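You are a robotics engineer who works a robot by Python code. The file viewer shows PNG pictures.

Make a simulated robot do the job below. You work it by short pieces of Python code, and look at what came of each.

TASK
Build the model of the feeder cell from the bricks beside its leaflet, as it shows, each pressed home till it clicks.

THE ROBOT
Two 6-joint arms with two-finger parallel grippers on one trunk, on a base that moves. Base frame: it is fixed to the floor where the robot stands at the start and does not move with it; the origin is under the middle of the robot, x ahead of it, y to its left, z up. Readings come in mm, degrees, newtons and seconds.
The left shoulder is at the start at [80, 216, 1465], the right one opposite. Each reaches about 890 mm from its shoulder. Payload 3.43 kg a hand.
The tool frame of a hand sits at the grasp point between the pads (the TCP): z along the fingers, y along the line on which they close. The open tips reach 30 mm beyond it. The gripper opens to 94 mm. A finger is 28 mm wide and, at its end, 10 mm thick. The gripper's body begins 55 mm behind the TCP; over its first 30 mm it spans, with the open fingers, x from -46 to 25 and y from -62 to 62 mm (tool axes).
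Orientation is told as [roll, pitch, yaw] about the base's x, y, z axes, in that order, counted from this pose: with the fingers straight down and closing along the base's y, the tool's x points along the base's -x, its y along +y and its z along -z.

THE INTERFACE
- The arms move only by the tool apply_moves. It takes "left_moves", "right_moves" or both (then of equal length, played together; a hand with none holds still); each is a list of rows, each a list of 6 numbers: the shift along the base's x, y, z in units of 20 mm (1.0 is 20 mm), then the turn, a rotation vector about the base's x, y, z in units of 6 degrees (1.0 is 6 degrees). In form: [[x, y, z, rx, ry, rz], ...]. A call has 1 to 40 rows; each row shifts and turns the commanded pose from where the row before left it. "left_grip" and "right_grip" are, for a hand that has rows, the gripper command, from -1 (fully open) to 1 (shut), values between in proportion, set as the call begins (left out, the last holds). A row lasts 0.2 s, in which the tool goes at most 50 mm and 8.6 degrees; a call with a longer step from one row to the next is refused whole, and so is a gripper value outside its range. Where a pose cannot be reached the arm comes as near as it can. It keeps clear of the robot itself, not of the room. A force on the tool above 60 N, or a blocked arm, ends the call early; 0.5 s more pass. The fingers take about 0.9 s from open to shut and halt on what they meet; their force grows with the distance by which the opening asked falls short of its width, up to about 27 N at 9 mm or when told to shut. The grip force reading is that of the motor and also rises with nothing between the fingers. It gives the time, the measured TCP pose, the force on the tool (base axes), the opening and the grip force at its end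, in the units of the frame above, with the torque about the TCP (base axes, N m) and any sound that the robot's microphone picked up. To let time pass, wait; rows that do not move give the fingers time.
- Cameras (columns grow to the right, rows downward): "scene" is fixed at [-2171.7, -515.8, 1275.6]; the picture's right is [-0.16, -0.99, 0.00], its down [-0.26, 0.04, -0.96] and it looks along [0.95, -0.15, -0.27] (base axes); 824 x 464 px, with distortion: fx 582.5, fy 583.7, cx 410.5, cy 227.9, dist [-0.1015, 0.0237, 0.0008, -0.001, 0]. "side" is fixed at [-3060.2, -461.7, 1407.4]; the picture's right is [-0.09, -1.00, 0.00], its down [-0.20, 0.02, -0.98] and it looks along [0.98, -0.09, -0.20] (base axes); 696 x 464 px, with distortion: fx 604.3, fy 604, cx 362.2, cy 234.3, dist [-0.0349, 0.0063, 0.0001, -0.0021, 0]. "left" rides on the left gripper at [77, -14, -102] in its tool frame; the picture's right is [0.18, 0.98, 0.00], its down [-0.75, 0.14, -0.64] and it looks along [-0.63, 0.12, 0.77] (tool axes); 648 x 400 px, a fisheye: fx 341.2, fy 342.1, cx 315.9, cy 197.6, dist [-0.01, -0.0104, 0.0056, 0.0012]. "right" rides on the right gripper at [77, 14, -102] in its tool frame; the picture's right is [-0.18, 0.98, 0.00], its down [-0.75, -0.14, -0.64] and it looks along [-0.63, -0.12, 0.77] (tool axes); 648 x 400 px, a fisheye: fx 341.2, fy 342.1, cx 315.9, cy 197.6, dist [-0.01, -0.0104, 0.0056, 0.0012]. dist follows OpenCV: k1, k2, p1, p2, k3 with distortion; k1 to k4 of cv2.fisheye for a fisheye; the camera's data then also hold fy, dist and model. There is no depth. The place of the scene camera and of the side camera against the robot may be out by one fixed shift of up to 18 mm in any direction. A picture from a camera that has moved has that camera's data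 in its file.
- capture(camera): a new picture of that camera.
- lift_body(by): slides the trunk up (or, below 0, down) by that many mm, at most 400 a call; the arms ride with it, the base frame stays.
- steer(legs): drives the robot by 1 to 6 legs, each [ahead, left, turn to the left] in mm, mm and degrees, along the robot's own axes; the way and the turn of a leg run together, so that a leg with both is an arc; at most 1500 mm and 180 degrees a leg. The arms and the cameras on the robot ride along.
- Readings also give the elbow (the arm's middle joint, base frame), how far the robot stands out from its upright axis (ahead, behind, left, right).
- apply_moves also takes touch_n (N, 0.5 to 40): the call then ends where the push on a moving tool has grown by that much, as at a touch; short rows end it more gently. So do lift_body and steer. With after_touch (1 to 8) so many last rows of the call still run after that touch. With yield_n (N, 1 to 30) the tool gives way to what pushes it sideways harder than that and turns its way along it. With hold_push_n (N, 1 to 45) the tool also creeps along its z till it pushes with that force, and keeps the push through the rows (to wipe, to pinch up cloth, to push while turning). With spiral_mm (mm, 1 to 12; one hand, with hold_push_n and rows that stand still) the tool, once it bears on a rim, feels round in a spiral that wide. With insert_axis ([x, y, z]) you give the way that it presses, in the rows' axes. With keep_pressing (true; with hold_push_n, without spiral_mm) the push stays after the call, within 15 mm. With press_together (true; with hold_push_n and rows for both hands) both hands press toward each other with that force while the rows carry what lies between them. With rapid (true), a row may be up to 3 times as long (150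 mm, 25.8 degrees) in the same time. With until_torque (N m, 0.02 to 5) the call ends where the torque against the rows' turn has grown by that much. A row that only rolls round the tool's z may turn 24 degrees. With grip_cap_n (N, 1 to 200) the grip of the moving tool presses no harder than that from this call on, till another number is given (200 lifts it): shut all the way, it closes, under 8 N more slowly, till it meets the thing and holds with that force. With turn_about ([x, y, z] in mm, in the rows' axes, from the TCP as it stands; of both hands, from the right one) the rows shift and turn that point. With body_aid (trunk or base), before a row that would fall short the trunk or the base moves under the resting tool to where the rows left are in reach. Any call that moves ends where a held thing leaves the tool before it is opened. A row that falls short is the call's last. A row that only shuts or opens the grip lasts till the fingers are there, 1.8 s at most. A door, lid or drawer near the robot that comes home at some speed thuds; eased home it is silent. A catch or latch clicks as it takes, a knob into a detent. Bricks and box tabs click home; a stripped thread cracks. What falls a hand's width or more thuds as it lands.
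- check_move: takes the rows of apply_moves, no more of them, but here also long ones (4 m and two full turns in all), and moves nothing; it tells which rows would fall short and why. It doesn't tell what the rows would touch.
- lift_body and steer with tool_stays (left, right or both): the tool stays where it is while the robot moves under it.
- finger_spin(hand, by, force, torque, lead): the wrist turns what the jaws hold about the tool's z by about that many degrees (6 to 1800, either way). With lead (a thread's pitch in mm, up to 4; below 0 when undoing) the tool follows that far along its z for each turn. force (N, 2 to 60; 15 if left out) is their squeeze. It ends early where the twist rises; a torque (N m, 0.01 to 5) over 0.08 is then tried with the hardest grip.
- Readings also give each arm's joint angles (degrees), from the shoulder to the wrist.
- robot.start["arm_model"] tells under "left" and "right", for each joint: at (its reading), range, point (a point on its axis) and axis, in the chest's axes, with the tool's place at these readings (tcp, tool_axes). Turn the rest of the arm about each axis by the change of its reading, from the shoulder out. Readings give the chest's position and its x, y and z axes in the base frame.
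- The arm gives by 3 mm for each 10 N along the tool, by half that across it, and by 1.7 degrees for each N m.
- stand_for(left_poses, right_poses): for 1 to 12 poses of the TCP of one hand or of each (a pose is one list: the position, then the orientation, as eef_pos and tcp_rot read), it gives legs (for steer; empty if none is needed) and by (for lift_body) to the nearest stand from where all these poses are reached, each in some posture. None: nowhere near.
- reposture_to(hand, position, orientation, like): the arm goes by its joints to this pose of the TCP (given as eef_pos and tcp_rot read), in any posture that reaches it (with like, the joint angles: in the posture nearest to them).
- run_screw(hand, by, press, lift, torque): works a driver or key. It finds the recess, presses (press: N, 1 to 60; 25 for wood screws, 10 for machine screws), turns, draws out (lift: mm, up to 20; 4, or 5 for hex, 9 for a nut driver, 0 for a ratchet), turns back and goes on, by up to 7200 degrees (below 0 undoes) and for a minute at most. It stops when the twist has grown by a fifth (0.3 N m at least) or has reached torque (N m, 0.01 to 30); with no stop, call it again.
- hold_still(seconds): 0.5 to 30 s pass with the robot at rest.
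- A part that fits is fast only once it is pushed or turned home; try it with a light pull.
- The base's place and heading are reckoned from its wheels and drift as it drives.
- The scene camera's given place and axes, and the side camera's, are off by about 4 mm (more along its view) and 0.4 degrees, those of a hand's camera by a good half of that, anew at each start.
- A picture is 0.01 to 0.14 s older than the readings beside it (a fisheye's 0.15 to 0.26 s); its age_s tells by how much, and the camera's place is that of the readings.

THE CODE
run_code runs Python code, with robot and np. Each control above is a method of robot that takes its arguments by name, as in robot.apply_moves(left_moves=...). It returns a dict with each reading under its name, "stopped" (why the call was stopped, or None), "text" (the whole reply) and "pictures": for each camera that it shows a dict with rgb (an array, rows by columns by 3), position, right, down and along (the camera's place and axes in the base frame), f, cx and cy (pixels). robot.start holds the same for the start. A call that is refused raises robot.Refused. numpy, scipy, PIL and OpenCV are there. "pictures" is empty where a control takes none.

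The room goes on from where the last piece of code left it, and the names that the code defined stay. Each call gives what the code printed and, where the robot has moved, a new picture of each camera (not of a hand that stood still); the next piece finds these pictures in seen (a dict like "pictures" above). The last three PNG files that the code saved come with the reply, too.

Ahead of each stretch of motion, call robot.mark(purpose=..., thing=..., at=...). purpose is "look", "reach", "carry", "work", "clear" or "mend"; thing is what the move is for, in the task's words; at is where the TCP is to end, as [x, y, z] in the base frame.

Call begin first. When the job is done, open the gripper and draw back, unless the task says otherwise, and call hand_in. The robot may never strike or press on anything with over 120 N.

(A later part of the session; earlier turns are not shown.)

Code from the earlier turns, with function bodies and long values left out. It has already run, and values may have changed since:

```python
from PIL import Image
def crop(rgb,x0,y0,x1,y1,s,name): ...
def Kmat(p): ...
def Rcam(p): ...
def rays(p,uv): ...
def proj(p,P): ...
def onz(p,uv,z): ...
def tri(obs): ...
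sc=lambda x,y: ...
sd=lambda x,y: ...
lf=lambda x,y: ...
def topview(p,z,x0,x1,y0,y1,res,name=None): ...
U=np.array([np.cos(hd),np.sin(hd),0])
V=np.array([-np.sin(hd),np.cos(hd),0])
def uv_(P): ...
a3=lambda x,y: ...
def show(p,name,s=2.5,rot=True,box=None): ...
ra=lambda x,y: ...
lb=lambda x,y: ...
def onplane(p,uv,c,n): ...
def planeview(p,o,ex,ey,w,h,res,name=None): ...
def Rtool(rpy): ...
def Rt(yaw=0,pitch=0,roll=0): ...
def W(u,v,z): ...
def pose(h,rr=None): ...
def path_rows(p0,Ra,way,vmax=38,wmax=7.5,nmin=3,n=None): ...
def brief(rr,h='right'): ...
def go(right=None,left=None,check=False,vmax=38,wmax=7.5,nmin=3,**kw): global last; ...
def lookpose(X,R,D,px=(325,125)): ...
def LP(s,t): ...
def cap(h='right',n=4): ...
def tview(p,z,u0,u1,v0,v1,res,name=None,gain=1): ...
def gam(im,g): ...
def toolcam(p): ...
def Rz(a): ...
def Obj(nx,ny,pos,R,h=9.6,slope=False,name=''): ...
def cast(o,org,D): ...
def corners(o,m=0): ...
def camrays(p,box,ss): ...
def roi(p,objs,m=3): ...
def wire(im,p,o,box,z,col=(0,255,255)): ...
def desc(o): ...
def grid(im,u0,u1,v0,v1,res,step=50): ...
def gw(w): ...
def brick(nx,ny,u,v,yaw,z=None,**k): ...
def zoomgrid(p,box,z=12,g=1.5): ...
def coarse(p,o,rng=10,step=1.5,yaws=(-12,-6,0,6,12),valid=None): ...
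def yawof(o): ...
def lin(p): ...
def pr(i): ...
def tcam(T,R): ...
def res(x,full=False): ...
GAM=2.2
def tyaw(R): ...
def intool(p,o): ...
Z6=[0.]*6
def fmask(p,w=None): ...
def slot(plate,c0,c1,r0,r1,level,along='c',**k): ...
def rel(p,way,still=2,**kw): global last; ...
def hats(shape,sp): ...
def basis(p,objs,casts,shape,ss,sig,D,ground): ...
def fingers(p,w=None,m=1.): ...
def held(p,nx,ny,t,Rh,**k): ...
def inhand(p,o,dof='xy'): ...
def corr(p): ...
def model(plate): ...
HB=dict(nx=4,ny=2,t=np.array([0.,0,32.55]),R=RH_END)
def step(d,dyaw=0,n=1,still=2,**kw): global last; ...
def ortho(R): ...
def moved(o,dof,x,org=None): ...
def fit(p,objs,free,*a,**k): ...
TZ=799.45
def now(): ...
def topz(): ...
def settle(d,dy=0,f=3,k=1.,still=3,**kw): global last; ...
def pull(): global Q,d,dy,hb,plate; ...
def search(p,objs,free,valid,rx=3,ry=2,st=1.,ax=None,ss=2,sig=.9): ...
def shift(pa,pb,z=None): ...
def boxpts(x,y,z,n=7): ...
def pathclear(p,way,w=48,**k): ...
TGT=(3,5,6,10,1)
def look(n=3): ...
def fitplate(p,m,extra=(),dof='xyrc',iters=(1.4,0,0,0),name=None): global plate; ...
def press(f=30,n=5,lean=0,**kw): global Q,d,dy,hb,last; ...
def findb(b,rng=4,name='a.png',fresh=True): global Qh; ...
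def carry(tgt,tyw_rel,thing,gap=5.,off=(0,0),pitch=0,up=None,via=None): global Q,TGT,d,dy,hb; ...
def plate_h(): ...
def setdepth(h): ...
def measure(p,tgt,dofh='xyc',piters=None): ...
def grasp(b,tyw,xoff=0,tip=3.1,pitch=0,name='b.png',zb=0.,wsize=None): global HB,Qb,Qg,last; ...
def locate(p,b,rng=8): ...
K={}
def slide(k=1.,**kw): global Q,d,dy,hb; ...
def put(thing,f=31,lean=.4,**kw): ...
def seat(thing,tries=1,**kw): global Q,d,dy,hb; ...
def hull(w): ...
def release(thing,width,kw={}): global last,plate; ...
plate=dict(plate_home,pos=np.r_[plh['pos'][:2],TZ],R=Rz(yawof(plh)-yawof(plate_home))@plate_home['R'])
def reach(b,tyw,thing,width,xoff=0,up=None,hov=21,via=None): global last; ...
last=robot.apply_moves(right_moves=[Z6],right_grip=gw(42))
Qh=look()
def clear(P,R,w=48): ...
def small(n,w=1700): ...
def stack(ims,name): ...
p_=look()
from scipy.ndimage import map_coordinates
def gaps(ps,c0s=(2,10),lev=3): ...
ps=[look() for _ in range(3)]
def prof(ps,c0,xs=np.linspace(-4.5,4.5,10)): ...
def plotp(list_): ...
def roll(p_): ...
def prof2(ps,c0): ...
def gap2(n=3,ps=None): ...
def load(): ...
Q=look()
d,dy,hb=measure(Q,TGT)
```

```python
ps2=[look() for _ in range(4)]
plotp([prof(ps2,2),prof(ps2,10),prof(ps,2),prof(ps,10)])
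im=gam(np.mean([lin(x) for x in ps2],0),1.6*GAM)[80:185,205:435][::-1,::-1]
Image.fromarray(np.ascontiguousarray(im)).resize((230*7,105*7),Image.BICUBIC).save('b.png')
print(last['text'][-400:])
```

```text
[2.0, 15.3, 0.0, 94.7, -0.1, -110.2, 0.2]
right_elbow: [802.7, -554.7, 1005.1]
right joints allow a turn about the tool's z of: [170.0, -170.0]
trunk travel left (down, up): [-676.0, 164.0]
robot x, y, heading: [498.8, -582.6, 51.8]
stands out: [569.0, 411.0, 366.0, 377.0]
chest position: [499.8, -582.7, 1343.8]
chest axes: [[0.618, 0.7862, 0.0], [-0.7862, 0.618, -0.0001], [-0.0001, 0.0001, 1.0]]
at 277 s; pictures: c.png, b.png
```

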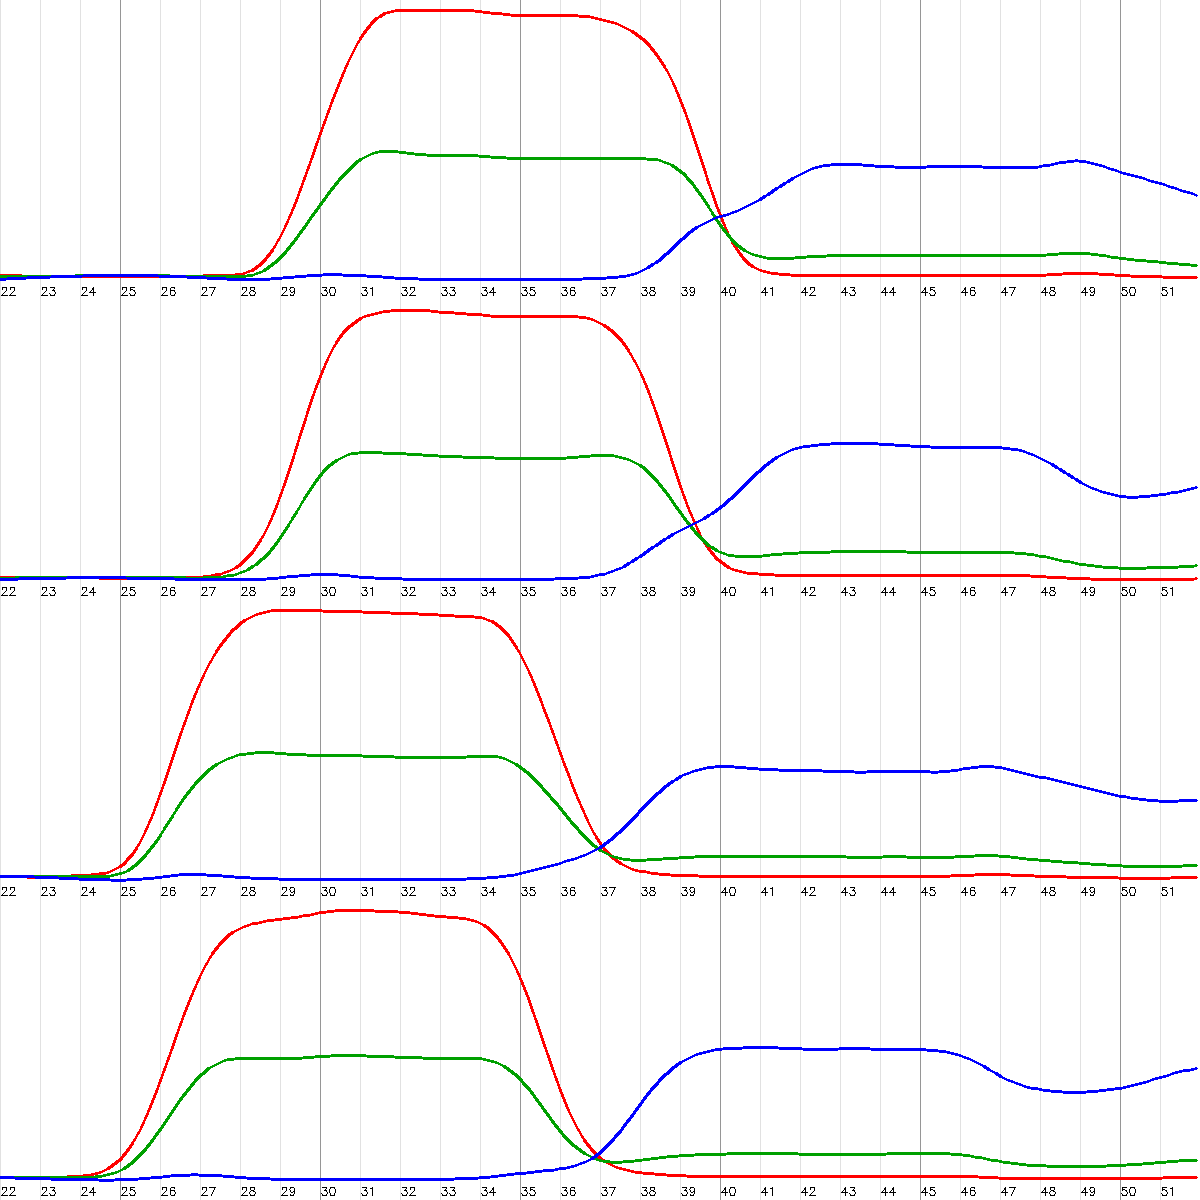

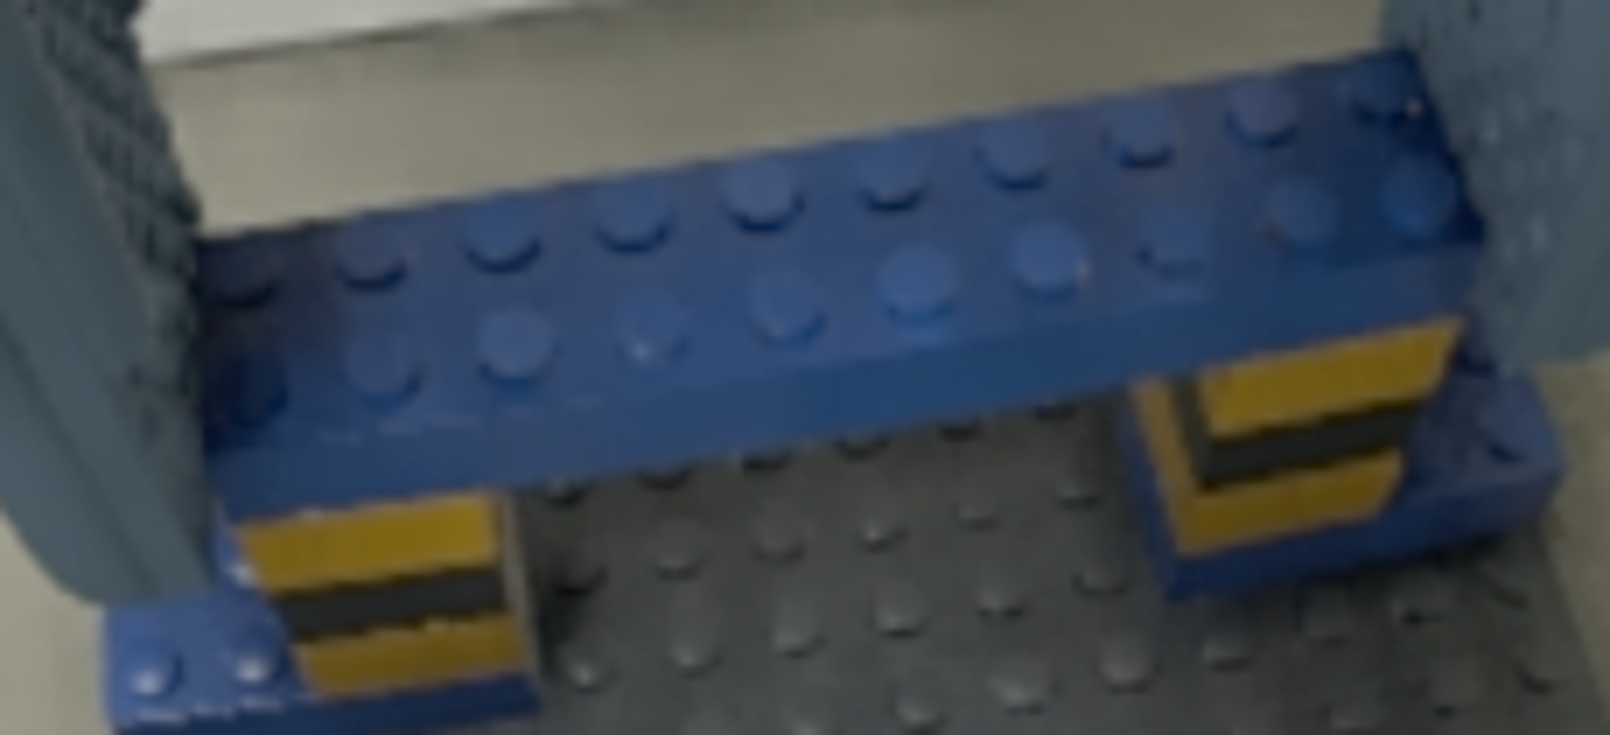

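```python
release('blue 2x10 beam',90)
b=K['orange']; print(b['nx'],b['ny'],topz())
reach(b,yawof(b),'orange 2x4 brick',45,up=893,via=[(W(135,330,898),Rt(-5))])
b=findb(b,4)
```

```text
right uvz [157.8  244.05 875.1 ] rpy -0.1 0.1 -2.7 F [0.3, 0.7, -0.5] M [-0.01, 0.0, 0.02] w 89.7 0.1 stop None ["right joints allow a turn about the tool's z of: [170.0, -170.0]"]
4 2 852.3500000000001
right uvz [ 72.96 497.73 852.4 ] rpy -0.1 -0.1 -10.3 F [-1.5, 0.3, 0.2] M [-0.01, 0.01, -0.01] w 44.7 0.1 stop None ["right joints allow a turn about the tool's z of: [120.0, -210.0]"]
brick uvz [ 71.89 497.93 799.45] yaw -10.30 tilt [0. 0.] | free depth uvz [ 72.4  497.75 798.39] yaw -10.28 tilt [0. 0.] rms 3.5 tp [ 72.34 497.16 852.18]
at 281 s; pictures: scene, right, side, a.png
```

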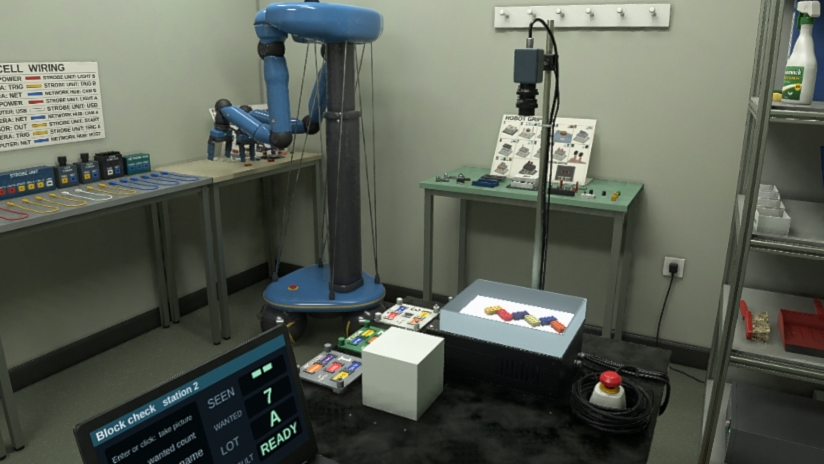

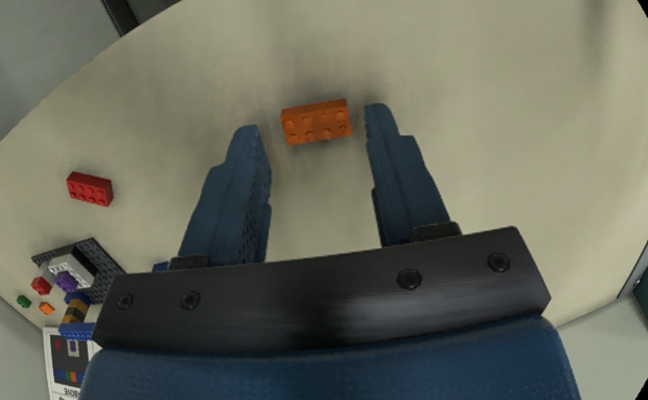

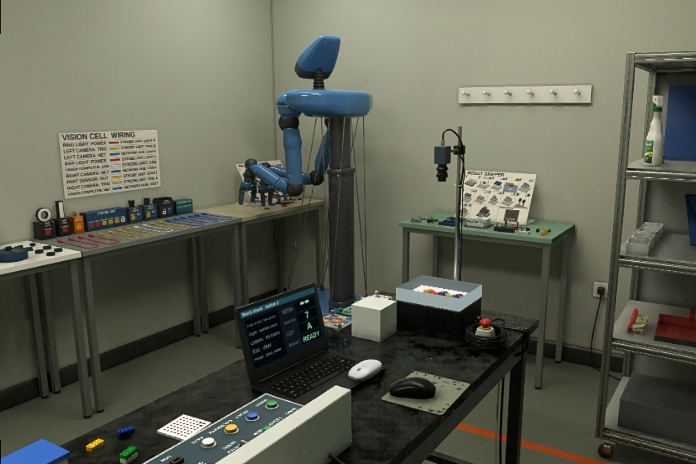

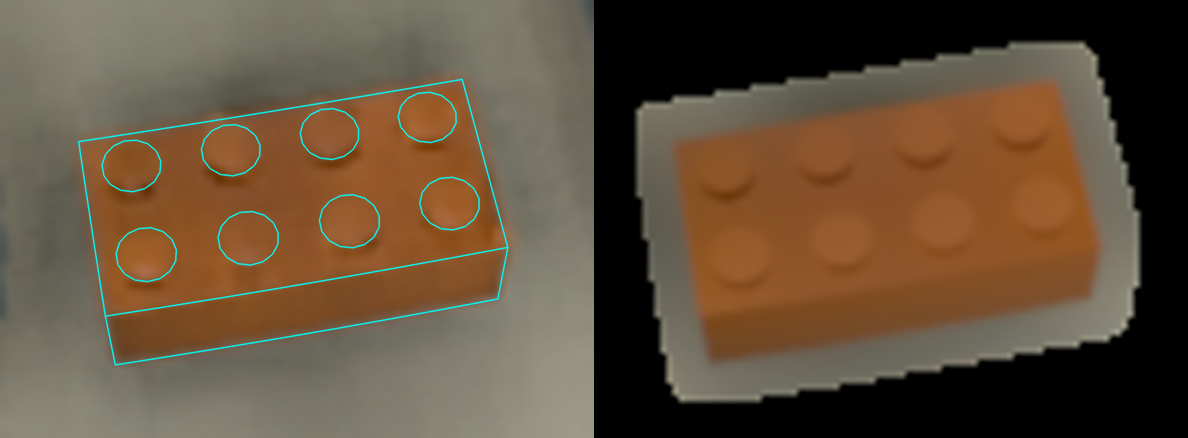

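```python
grasp(b,yawof(b),xoff=0,tip=3.7,wsize=.3)
setdepth(HB['t'][2]-.4); BIAS=V*.12-U*.15
assert 32.2<HB['t'][2]<35.8 and abs(HB['t'][0])<2.5
carry((5,9,1,3,5),0,'orange 2x4 brick',gap=4.5)
```

```text
right uvz [ 72.54 497.78 832.3 ] rpy -0.1 -0.1 -10.3 F [0.5, -0.4, 0.2] M [0.01, 0.01, -0.01] w 44.7 0.0 stop None ["right joints allow a turn about the tool's z of: [120.0, -210.0]"]
before closing [-1.18  0.29 35.01] dyaw 0.22 rms 3.7
right uvz [ 72.9  497.81 832.6 ] rpy -0.1 -0.1 -10.3 F [0.7, -0.2, -0.1] M [0.0, -0.03, 0.02] w 31.0 26.9 stop None ["right joints allow a turn about the tool's z of: [120.0, -210.0]"]
heights [32.84 33.26] by size 34.88 dz -0.12 expected [-0.39  0.   33.6 ] in hand [ 0.01 -0.07 33.61] dyaw 0.34 sd [0.04 0.05 0.19] rms 3.8
Traceback (most recent call last):
  File "code134", line 5, in <module>
    carry((5,9,1,3,5),0,'orange 2x4 brick',gap=4.5)
    ~~~~~^^^^^^^^^^^^^^^^^^^^^^^^^^^^^^^^^^^^^^^^^^
Exception: (array([ 53.42, 245.37]), 'right hand would fall short: row 5, 7 (row 5: joint 5 at its end (1 is at the shoulder); short by 31.0 mm and 1.0 degrees; another posture of the arm reaches the last pose; with body_aid the robot looks for a place from which the rows are in reach)')
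at 284 s; pictures: scene, right, side, b.png
```

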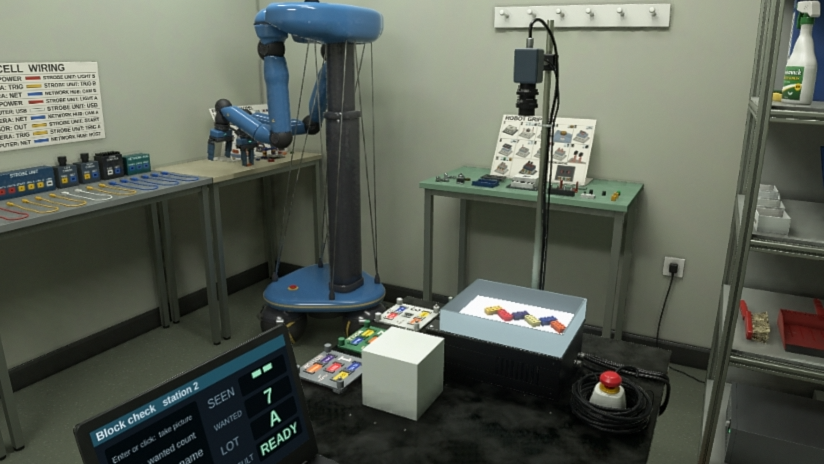

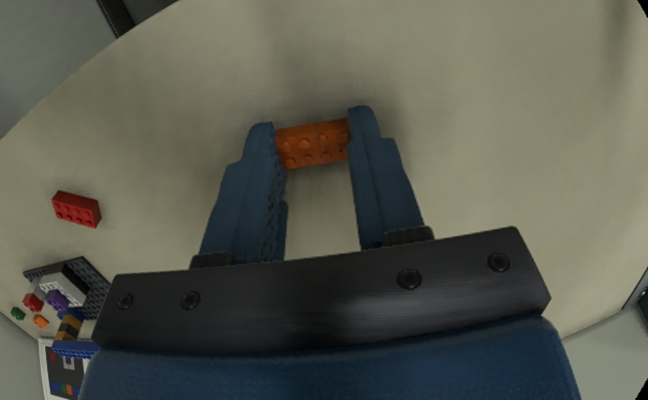

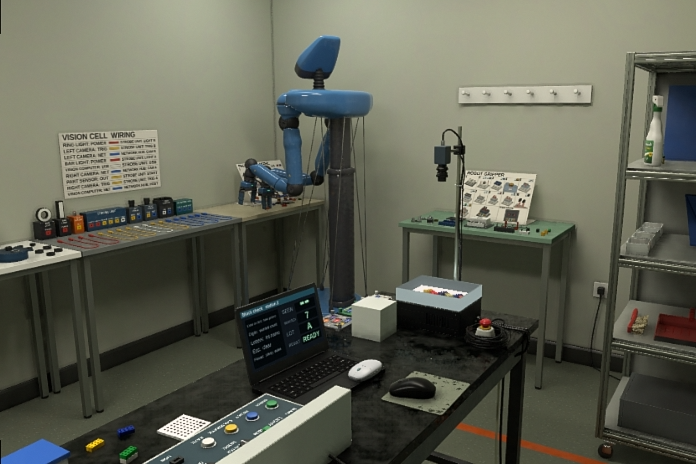

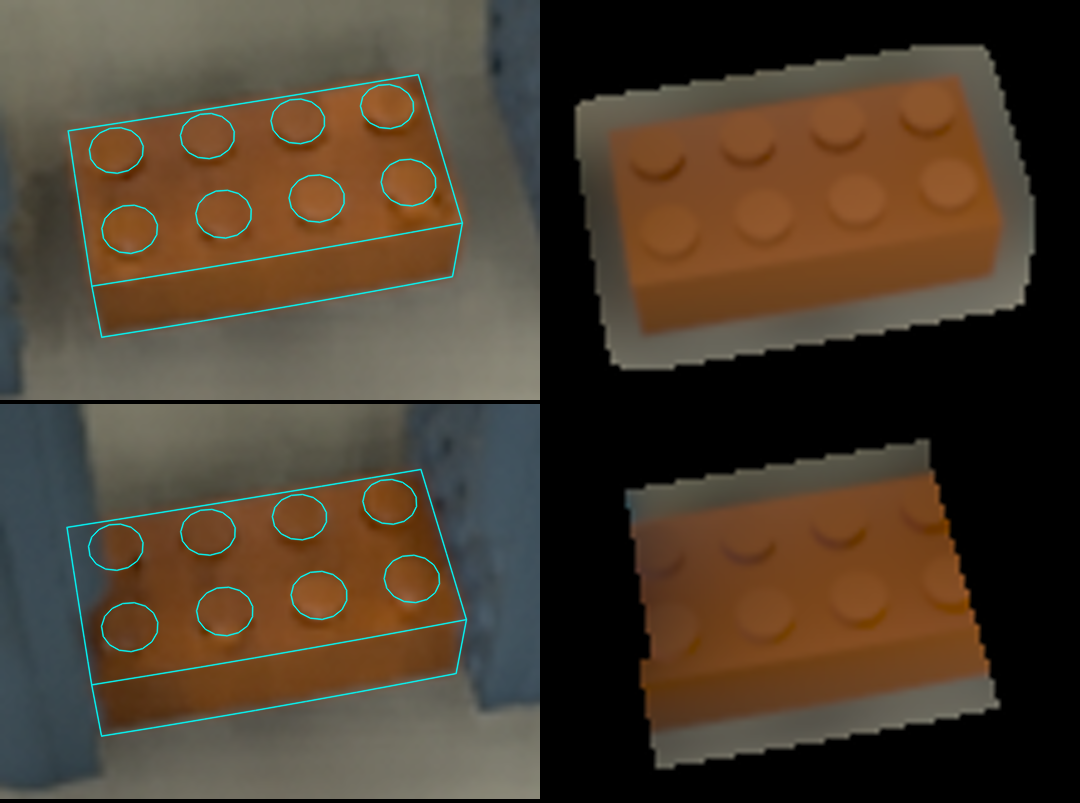

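```python
carry((5,9,1,3,5),0,'orange 2x4 brick',gap=4.5,out=U*8-V*15+np.array([0,0,-45]),via=[(W(145,345,902),Rt(-4))])
```

```text
right uvz [155.98 243.79 889.4 ] rpy 0.1 -0.1 -2.8 F [0.2, 0.1, -0.5] M [0.01, 0.0, 0.02] w 31.0 27.2 stop None ["right joints allow a turn about the tool's z of: [170.0, -170.0]"]
plate uvz [133.21 245.63 800.37] yaw -2.47 tilt [0. 0.] last [ 0.01  0.01 -0.04  0.01] rms 3.4 tries 1
held [ 0.    0.11 33.2 ] was [ 0.24 -0.05 33.21] dyaw 0.18 rms 4.9
to go u 0.26 v 0.28 z -5.04 yaw -0.01
at 287 s; pictures: scene, right, side, a.png
```

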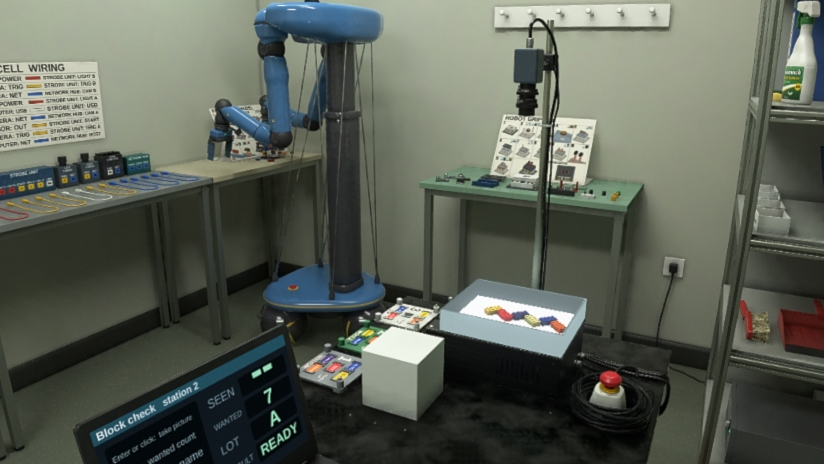

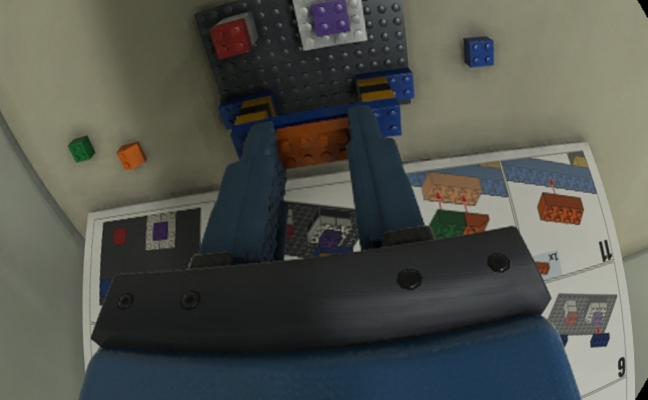

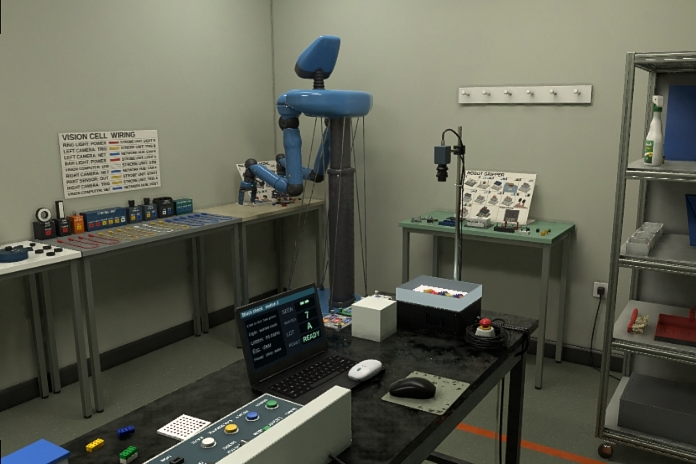

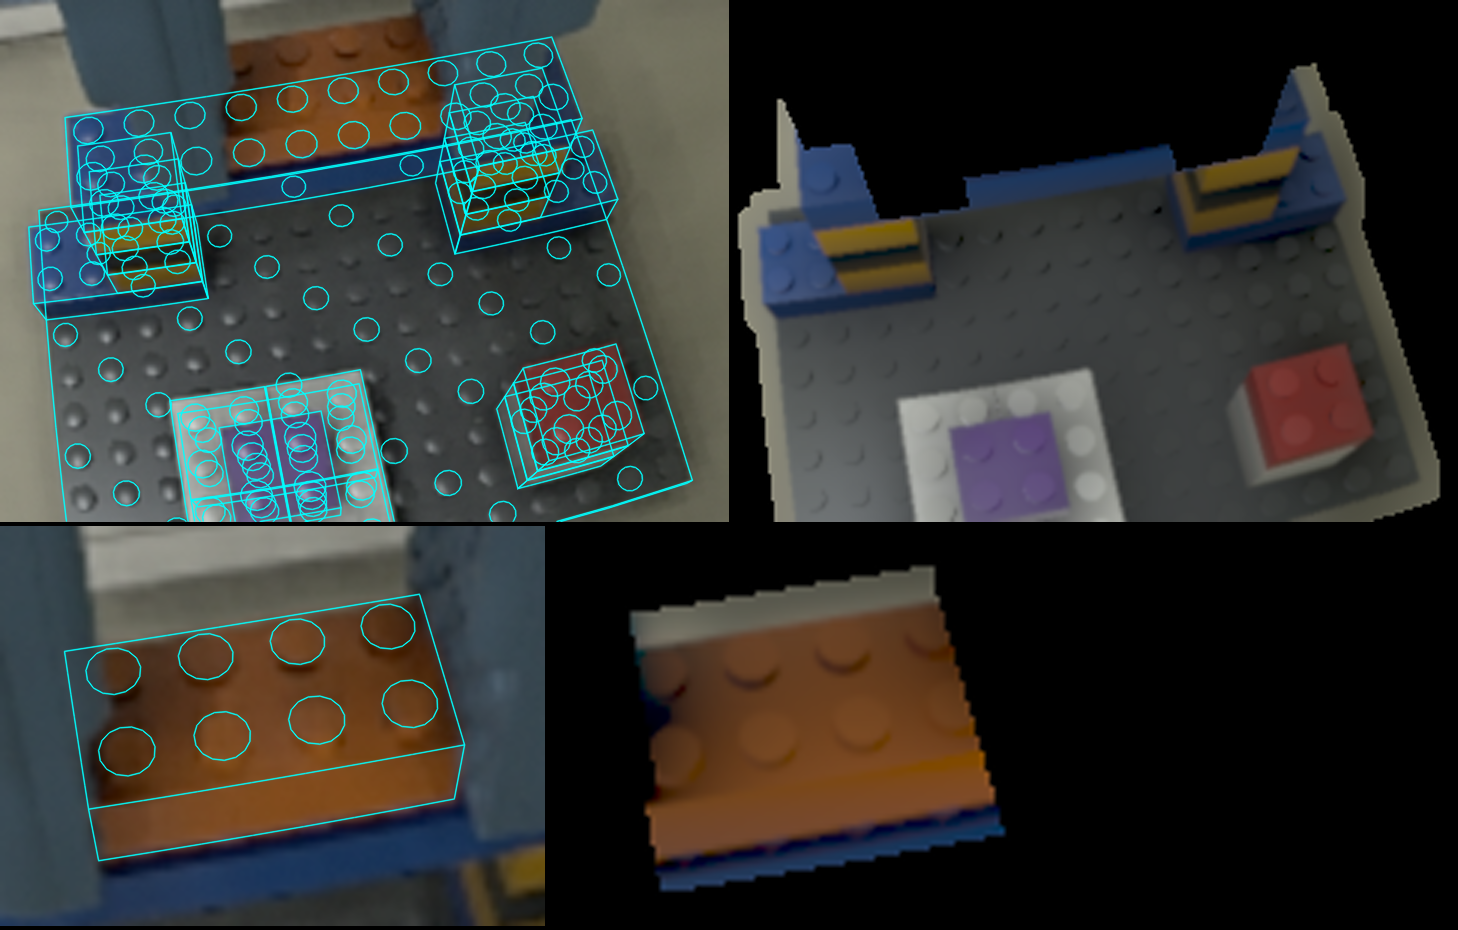

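```python
ok=put('orange 2x4 brick',f=33); print(ok)
```

```text
right uvz [156.37 244.59 885.8 ] rpy -0.1 0.0 -2.8 F [1.1, -0.5, 4.6] M [-0.07, -0.02, 0.0] w 31.0 27.1 stop None ["right joints allow a turn about the tool's z of: [170.0, -170.0]"]
plate uvz [132.92 244.52 799.66] yaw -2.59 tilt [0. 0.] last [ 0.02 -0.    0.    0.01] rms 3.3 tries 1
held [ 0.04  0.08 33.21] was [ 0.24 -0.05 33.21] dyaw 0.13 rms 4.5
to go u 0.19 v -0.64 z -2.06 yaw 0.09
right uvz [157.4  242.61 884.7 ] rpy 0.1 0.0 -2.7 F [0.2, 0.5, 5.5] M [-0.05, 0.0, 0.04] w 31.0 27.0 stop None ["right joints allow a turn about the tool's z of: [170.0, -170.0]"]
plate uvz [133.73 243.62 799.36] yaw -2.61 tilt [0. 0.] last [0.02 0.   0.01 0.01] rms 3.4 tries 1
held [ 0.04  0.15 33.21] was [ 0.24 -0.05 33.21] dyaw 0.16 rms 4.8
to go u -0.19 v 0.01 z -1.50 yaw -0.02
right uvz [157.68 242.57 883.2 ] rpy 0.0 0.1 -2.3 F [-1.6, -4.1, 32.0] M [-0.13, 0.04, -0.03] w 31.0 27.9 stop None ["right joints allow a turn about the tool's z of: [170.0, -170.0]", 'heard: click']
right uvz [157.9  242.61 883.3 ] rpy 0.0 0.2 -2.3 F [0.4, 0.1, 0.2] M [0.01, -0.01, -0.04] w 31.0 27.0 stop None ["right joints allow a turn about the tool's z of: [170.0, -170.0]"]
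plate uvz [133.47 244.05 799.99] yaw -2.59 tilt [0. 0.] last [ 0.    0.01 -0.01  0.01] rms 3.5 tries 1
held [-0.14  0.04 33.21] was [ 0.24 -0.05 33.21] dyaw -0.08 rms 4.5
to go u -0.69 v 0.07 z 0.67 yaw -0.20
CLICK
True
at 291 s; pictures: scene, right, side, a.png
```

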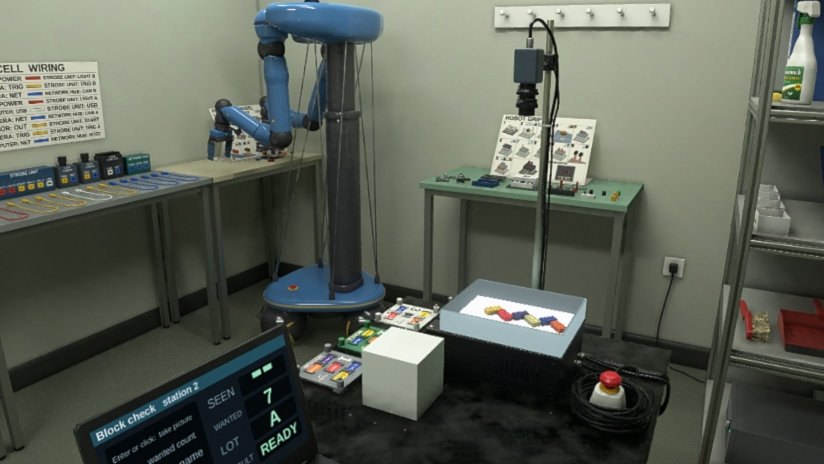

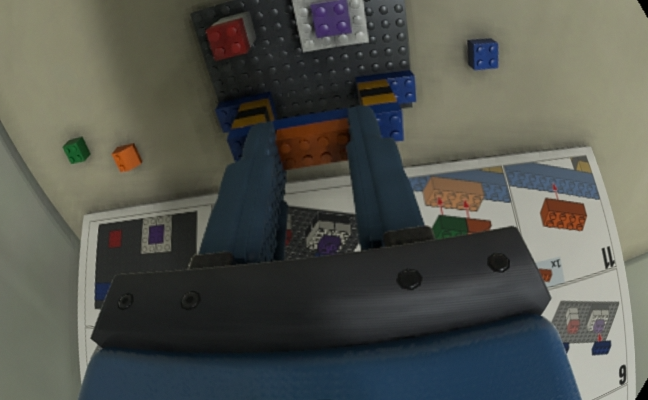

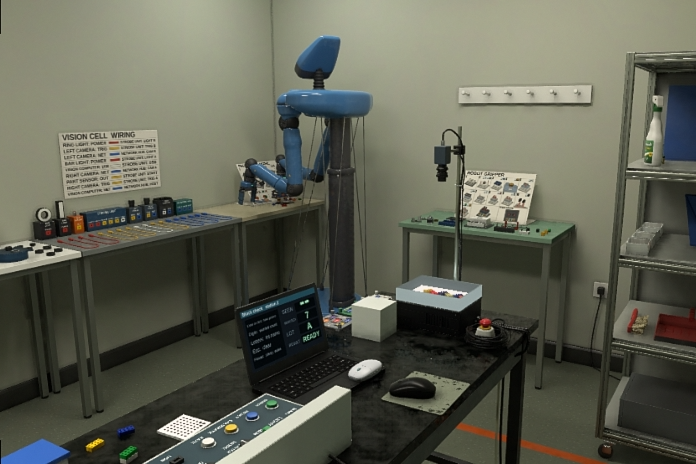

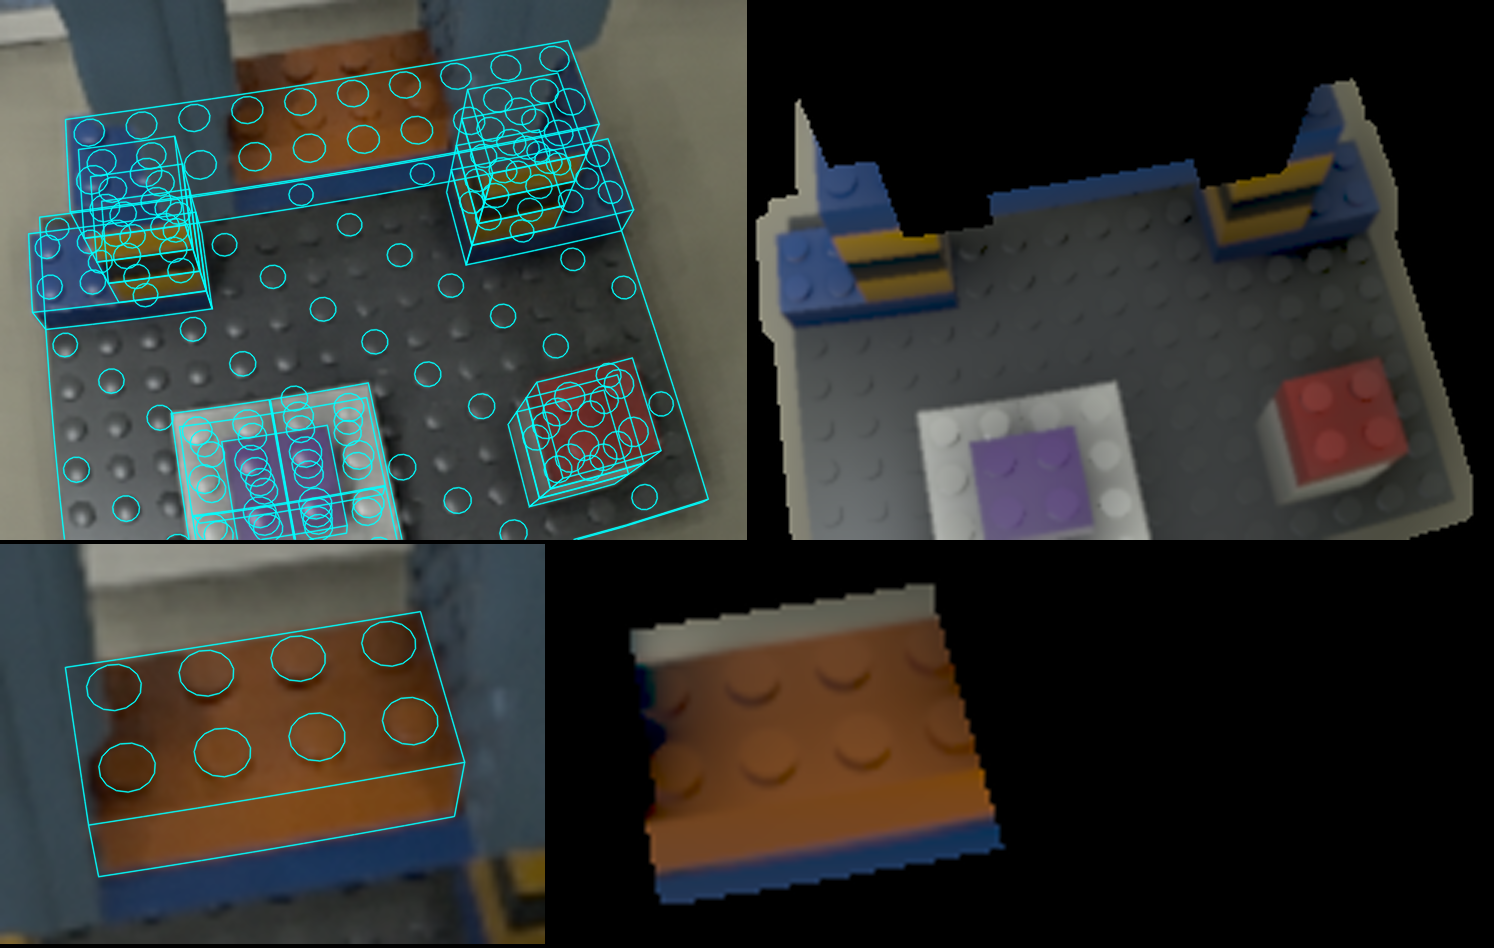

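```python
def press(f=30,n=5,lean=.5,**kw):
    """the hand is turned about the brick against the arm's and the wrist's give under the load"""
    global last,Q,d,dy,hb
    ax=(V*lean-Q['tR'][:,1]*.0017*f*HB['t'][0])/6; ta=dict(turn_about=(Q['tR']@HB['t']).tolist())
    r1=[[0,0,0]+(ax/2).tolist()]*2; r2=[[0,0,0]+(-ax/2).tolist()]*2
    last=robot.apply_moves(right_moves=r1+[Z6]*(n-2),hold_push_n=f,**kw,**ta); brief(last); ok='click' in last['text']
    last=robot.apply_moves(right_moves=r2+[Z6]*2,hold_push_n=1.5,**kw,**ta); brief(last); ok=ok or 'click' in last['text']
    Q=look(); d,dy,hb=measure(Q,TGT); print('CLICK' if ok else 'no click'); return ok
b=K['slope']; print(b['slope'],desc(b),clear(b['pos']+[0,0,33],Rt(yawof(b)-90),30))
release('orange 2x4 brick',40)
reach(b,yawof(b)-90,'orange slope brick',30,xoff=1,up=897,via=[(W(158,175,903),Rt(-45))])
b=findb(b,4)
```

```text
True uvz [165.09 107.49 799.45] yaw -5.66 tilt [0. 0.] (9.155812529485942, 116.62290359533387)
right uvz [158.51 243.46 885.  ] rpy 0.0 0.2 -2.3 F [0.1, 0.0, 0.0] M [0.02, 0.02, -0.01] w 39.7 0.0 stop None ["right joints allow a turn about the tool's z of: [170.0, -170.0]"]
right uvz [165.3  106.15 853.2 ] rpy 0.0 -0.1 -95.6 F [0.6, 0.1, 0.4] M [0.03, 0.02, 0.01] w 29.8 0.0 stop None ["right joints allow a turn about the tool's z of: [90.0, -240.0]"]
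brick uvz [164.93 107.18 799.45] yaw -5.28 tilt [0. 0.] | free depth uvz [164.25 105.19 795.08] yaw -5.13 tilt [0. 0.] rms 3.5 tp [164.81 105.81 852.76]
at 296 s; pictures: scene, right, side, a.png
```

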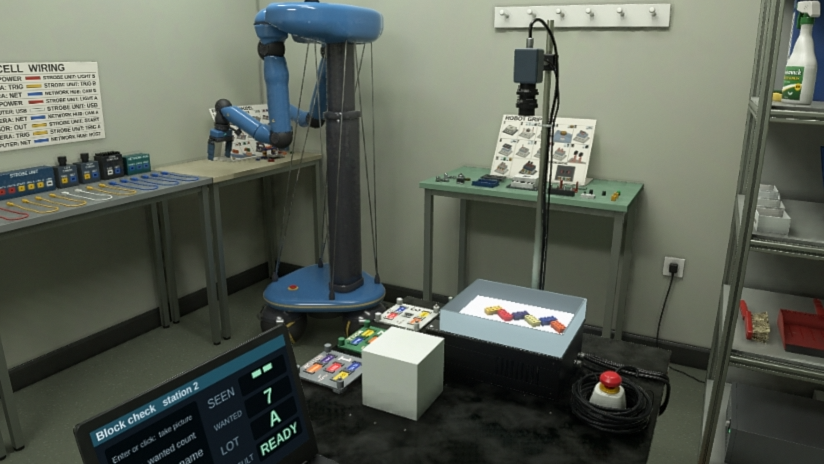

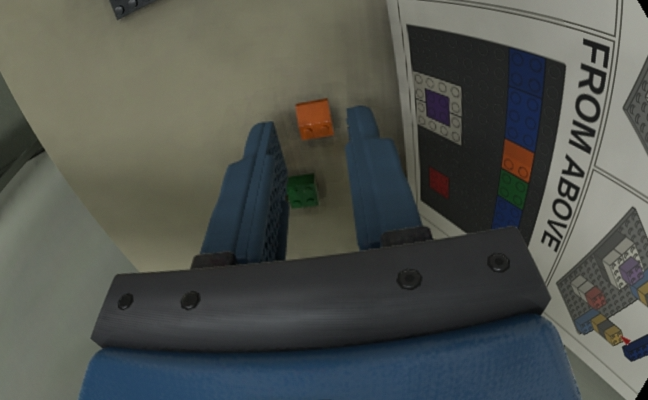

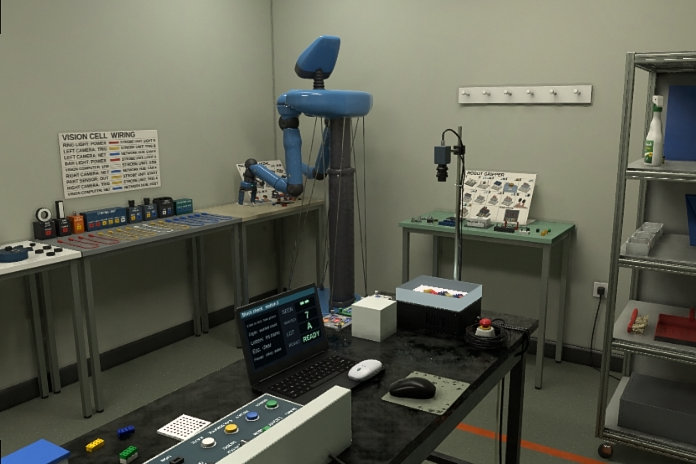

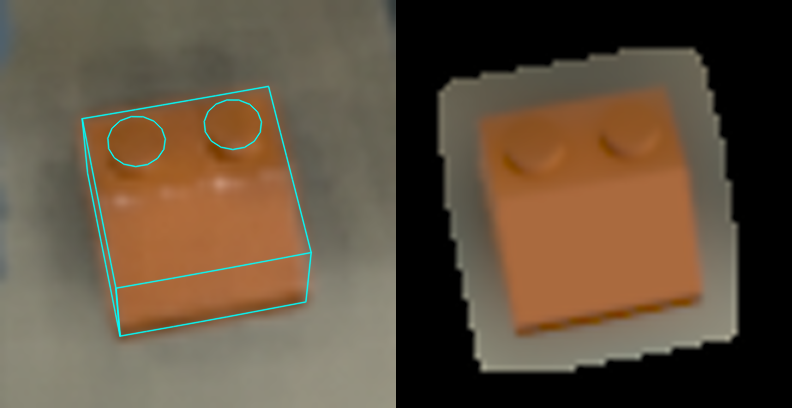

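```python
grasp(b,yawof(b)-90,xoff=1,tip=2.8,wsize=0.)
print(HB)
```

```text
right uvz [163.63 107.   832.3 ] rpy 0.4 0.2 -95.6 F [-0.6, 0.9, 0.0] M [0.02, -0.02, 0.01] w 29.8 0.1 stop None ["right joints allow a turn about the tool's z of: [90.0, -240.0]"]
before closing [-0.88 -0.05 36.05] dyaw 0.52 rms 4.0
right uvz [164.61 106.88 832.1 ] rpy 0.4 0.1 -95.6 F [-0.6, 0.5, -0.3] M [0.0, -0.01, 0.0] w 14.5 27.4 stop None ["right joints allow a turn about the tool's z of: [90.0, -240.0]"]
heights [34.07 33.11] by size 37.32 dz 1.27 expected [ 0.49  0.   33.59] in hand [ 1.33  1.14 33.6 ] dyaw -0.35 sd [0.12 0.13 0.46] rms 6.9
{'nx': 2, 'ny': 2, 't': array([ 1.33,  1.14, 33.6 ]), 'R': array([[-1.,  0.,  0.],
       [-0.,  1.,  0.],
       [ 0.,  0., -1.]]), 'slope': True}
at 299 s; pictures: scene, right, side, b.png
```

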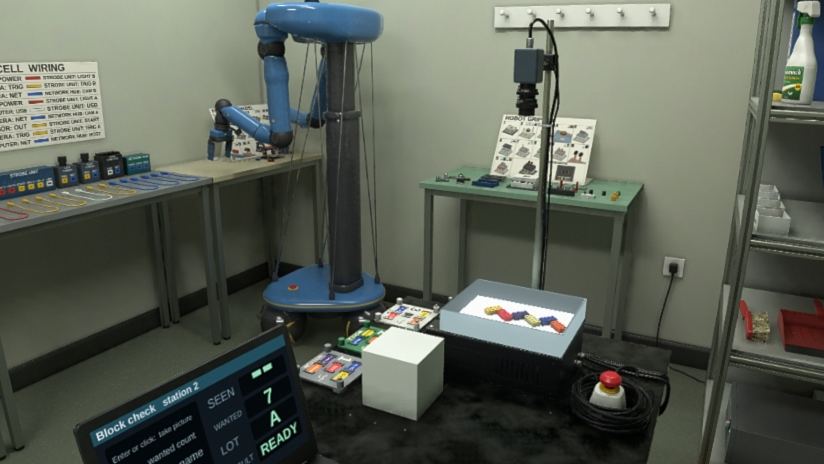

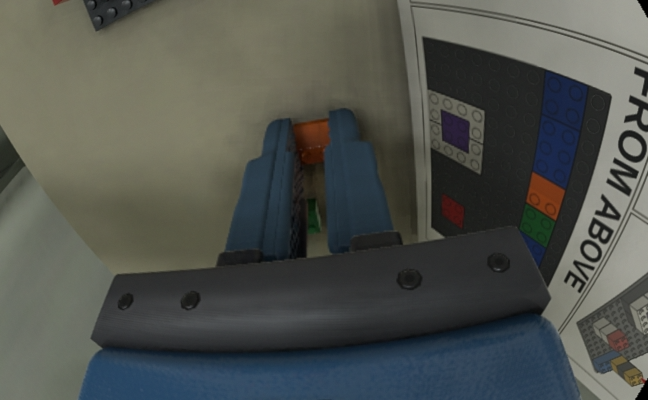

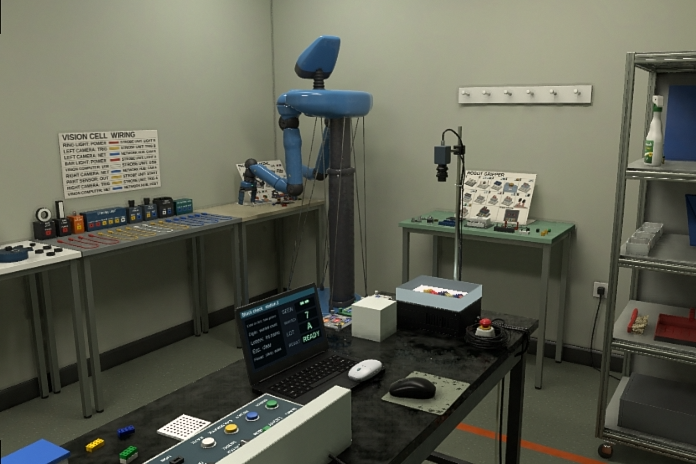

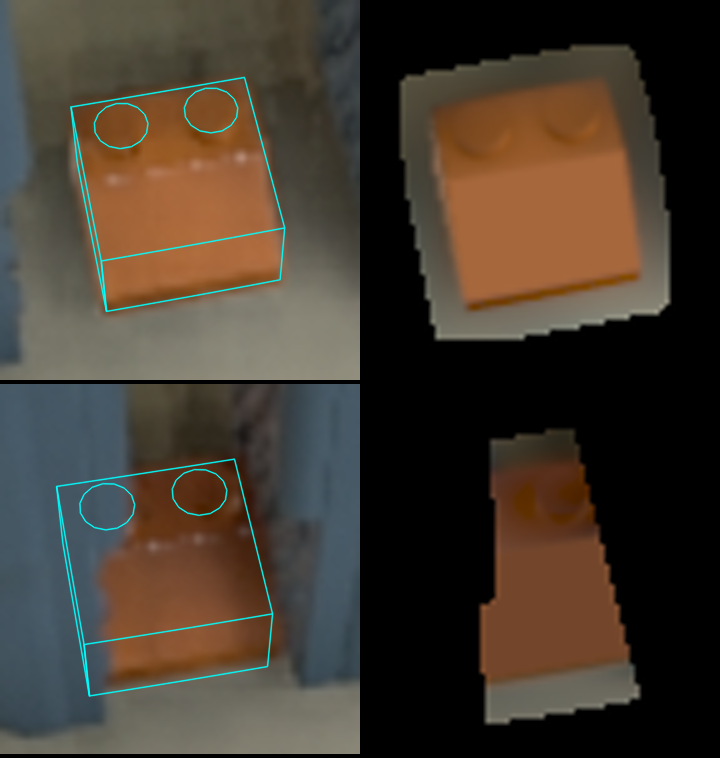

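```python
HB['t'][1]=-.05; setdepth(32.8); BIAS=U*.1+V*.1
carry((5,7,1,3,6),-90,'orange slope brick',gap=4.5,out=-U*4+V*6+np.array([0,0,-45]),via=[(W(159,165,908),Rt(-94))])
```

```text
Traceback (most recent call last):
  File "code139", line 3, in <module>
    carry((5,7,1,3,6),-90,'orange slope brick',gap=4.5,out=-U*4+V*6+np.array([0,0,-45]),via=[(W(159,165,908),Rt(-94))])
    ~~~~~^^^^^^^^^^^^^^^^^^^^^^^^^^^^^^^^^^^^^^^^^^^^^^^^^^^^^^^^^^^^^^^^^^^^^^^^^^^^^^^^^^^^^^^^^^^^^^^^^^^^^^^^^^^^^^
Exception: (array([ 13.36, 117.2 ]), 'right hand would fall short: row 6 (row 6: joint 5 at its end (1 is at the shoulder); short by 10.0 mm and 0.0 degrees; another posture of the arm reaches the last pose; with body_aid the robot looks for a place from which the rows are in reach)')
at 299 s; pictures: scene, side
```

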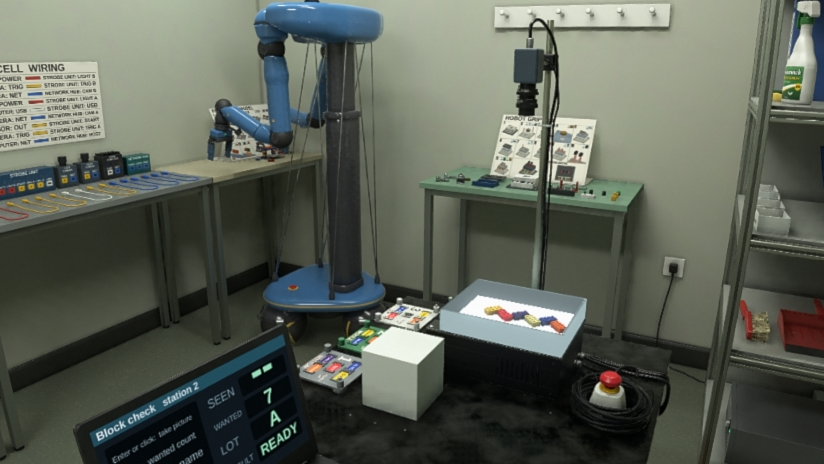

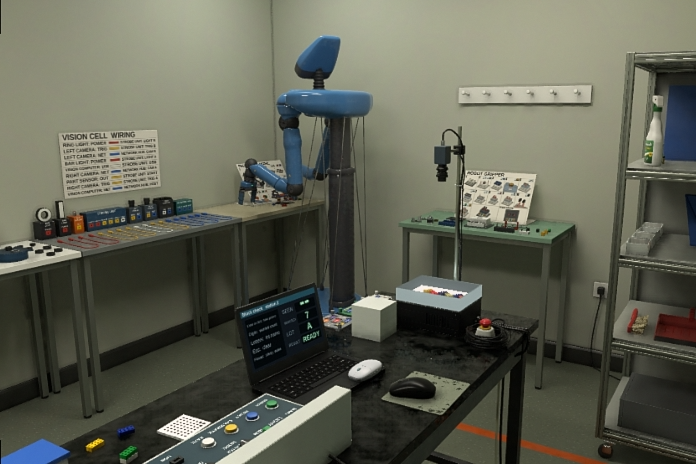

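```python
carry((5,7,1,3,6),-90,'orange slope brick',gap=4.5,up=895,out=-U*4+V*6+np.array([0,0,-40]),via=[(W(159,165,903),Rt(-94))])
print(last['right_joint angles'])
```

```text
right uvz [156.79 248.96 897.9 ] rpy -0.1 0.0 -92.7 F [-0.3, 0.7, 0.1] M [0.0, 0.0, -0.02] w 14.5 27.2 stop None ["right joints allow a turn about the tool's z of: [80.0, -260.0]"]
plate uvz [134.04 244.59 800.08] yaw -2.77 tilt [0. 0.] last [ 0.    0.   -0.01  0.01] rms 3.6 tries 1
held [ 2.24  0.15 32.8 ] was [ 1.78 -0.05 32.8 ] dyaw -0.01 rms 8.7
to go u 0.39 v 0.05 z -4.41 yaw -0.07
[1.3, 16.3, 0.0, 97.9, 0.1, -114.2, 90.9]
at 301 s; pictures: scene, right, side, a.png
```

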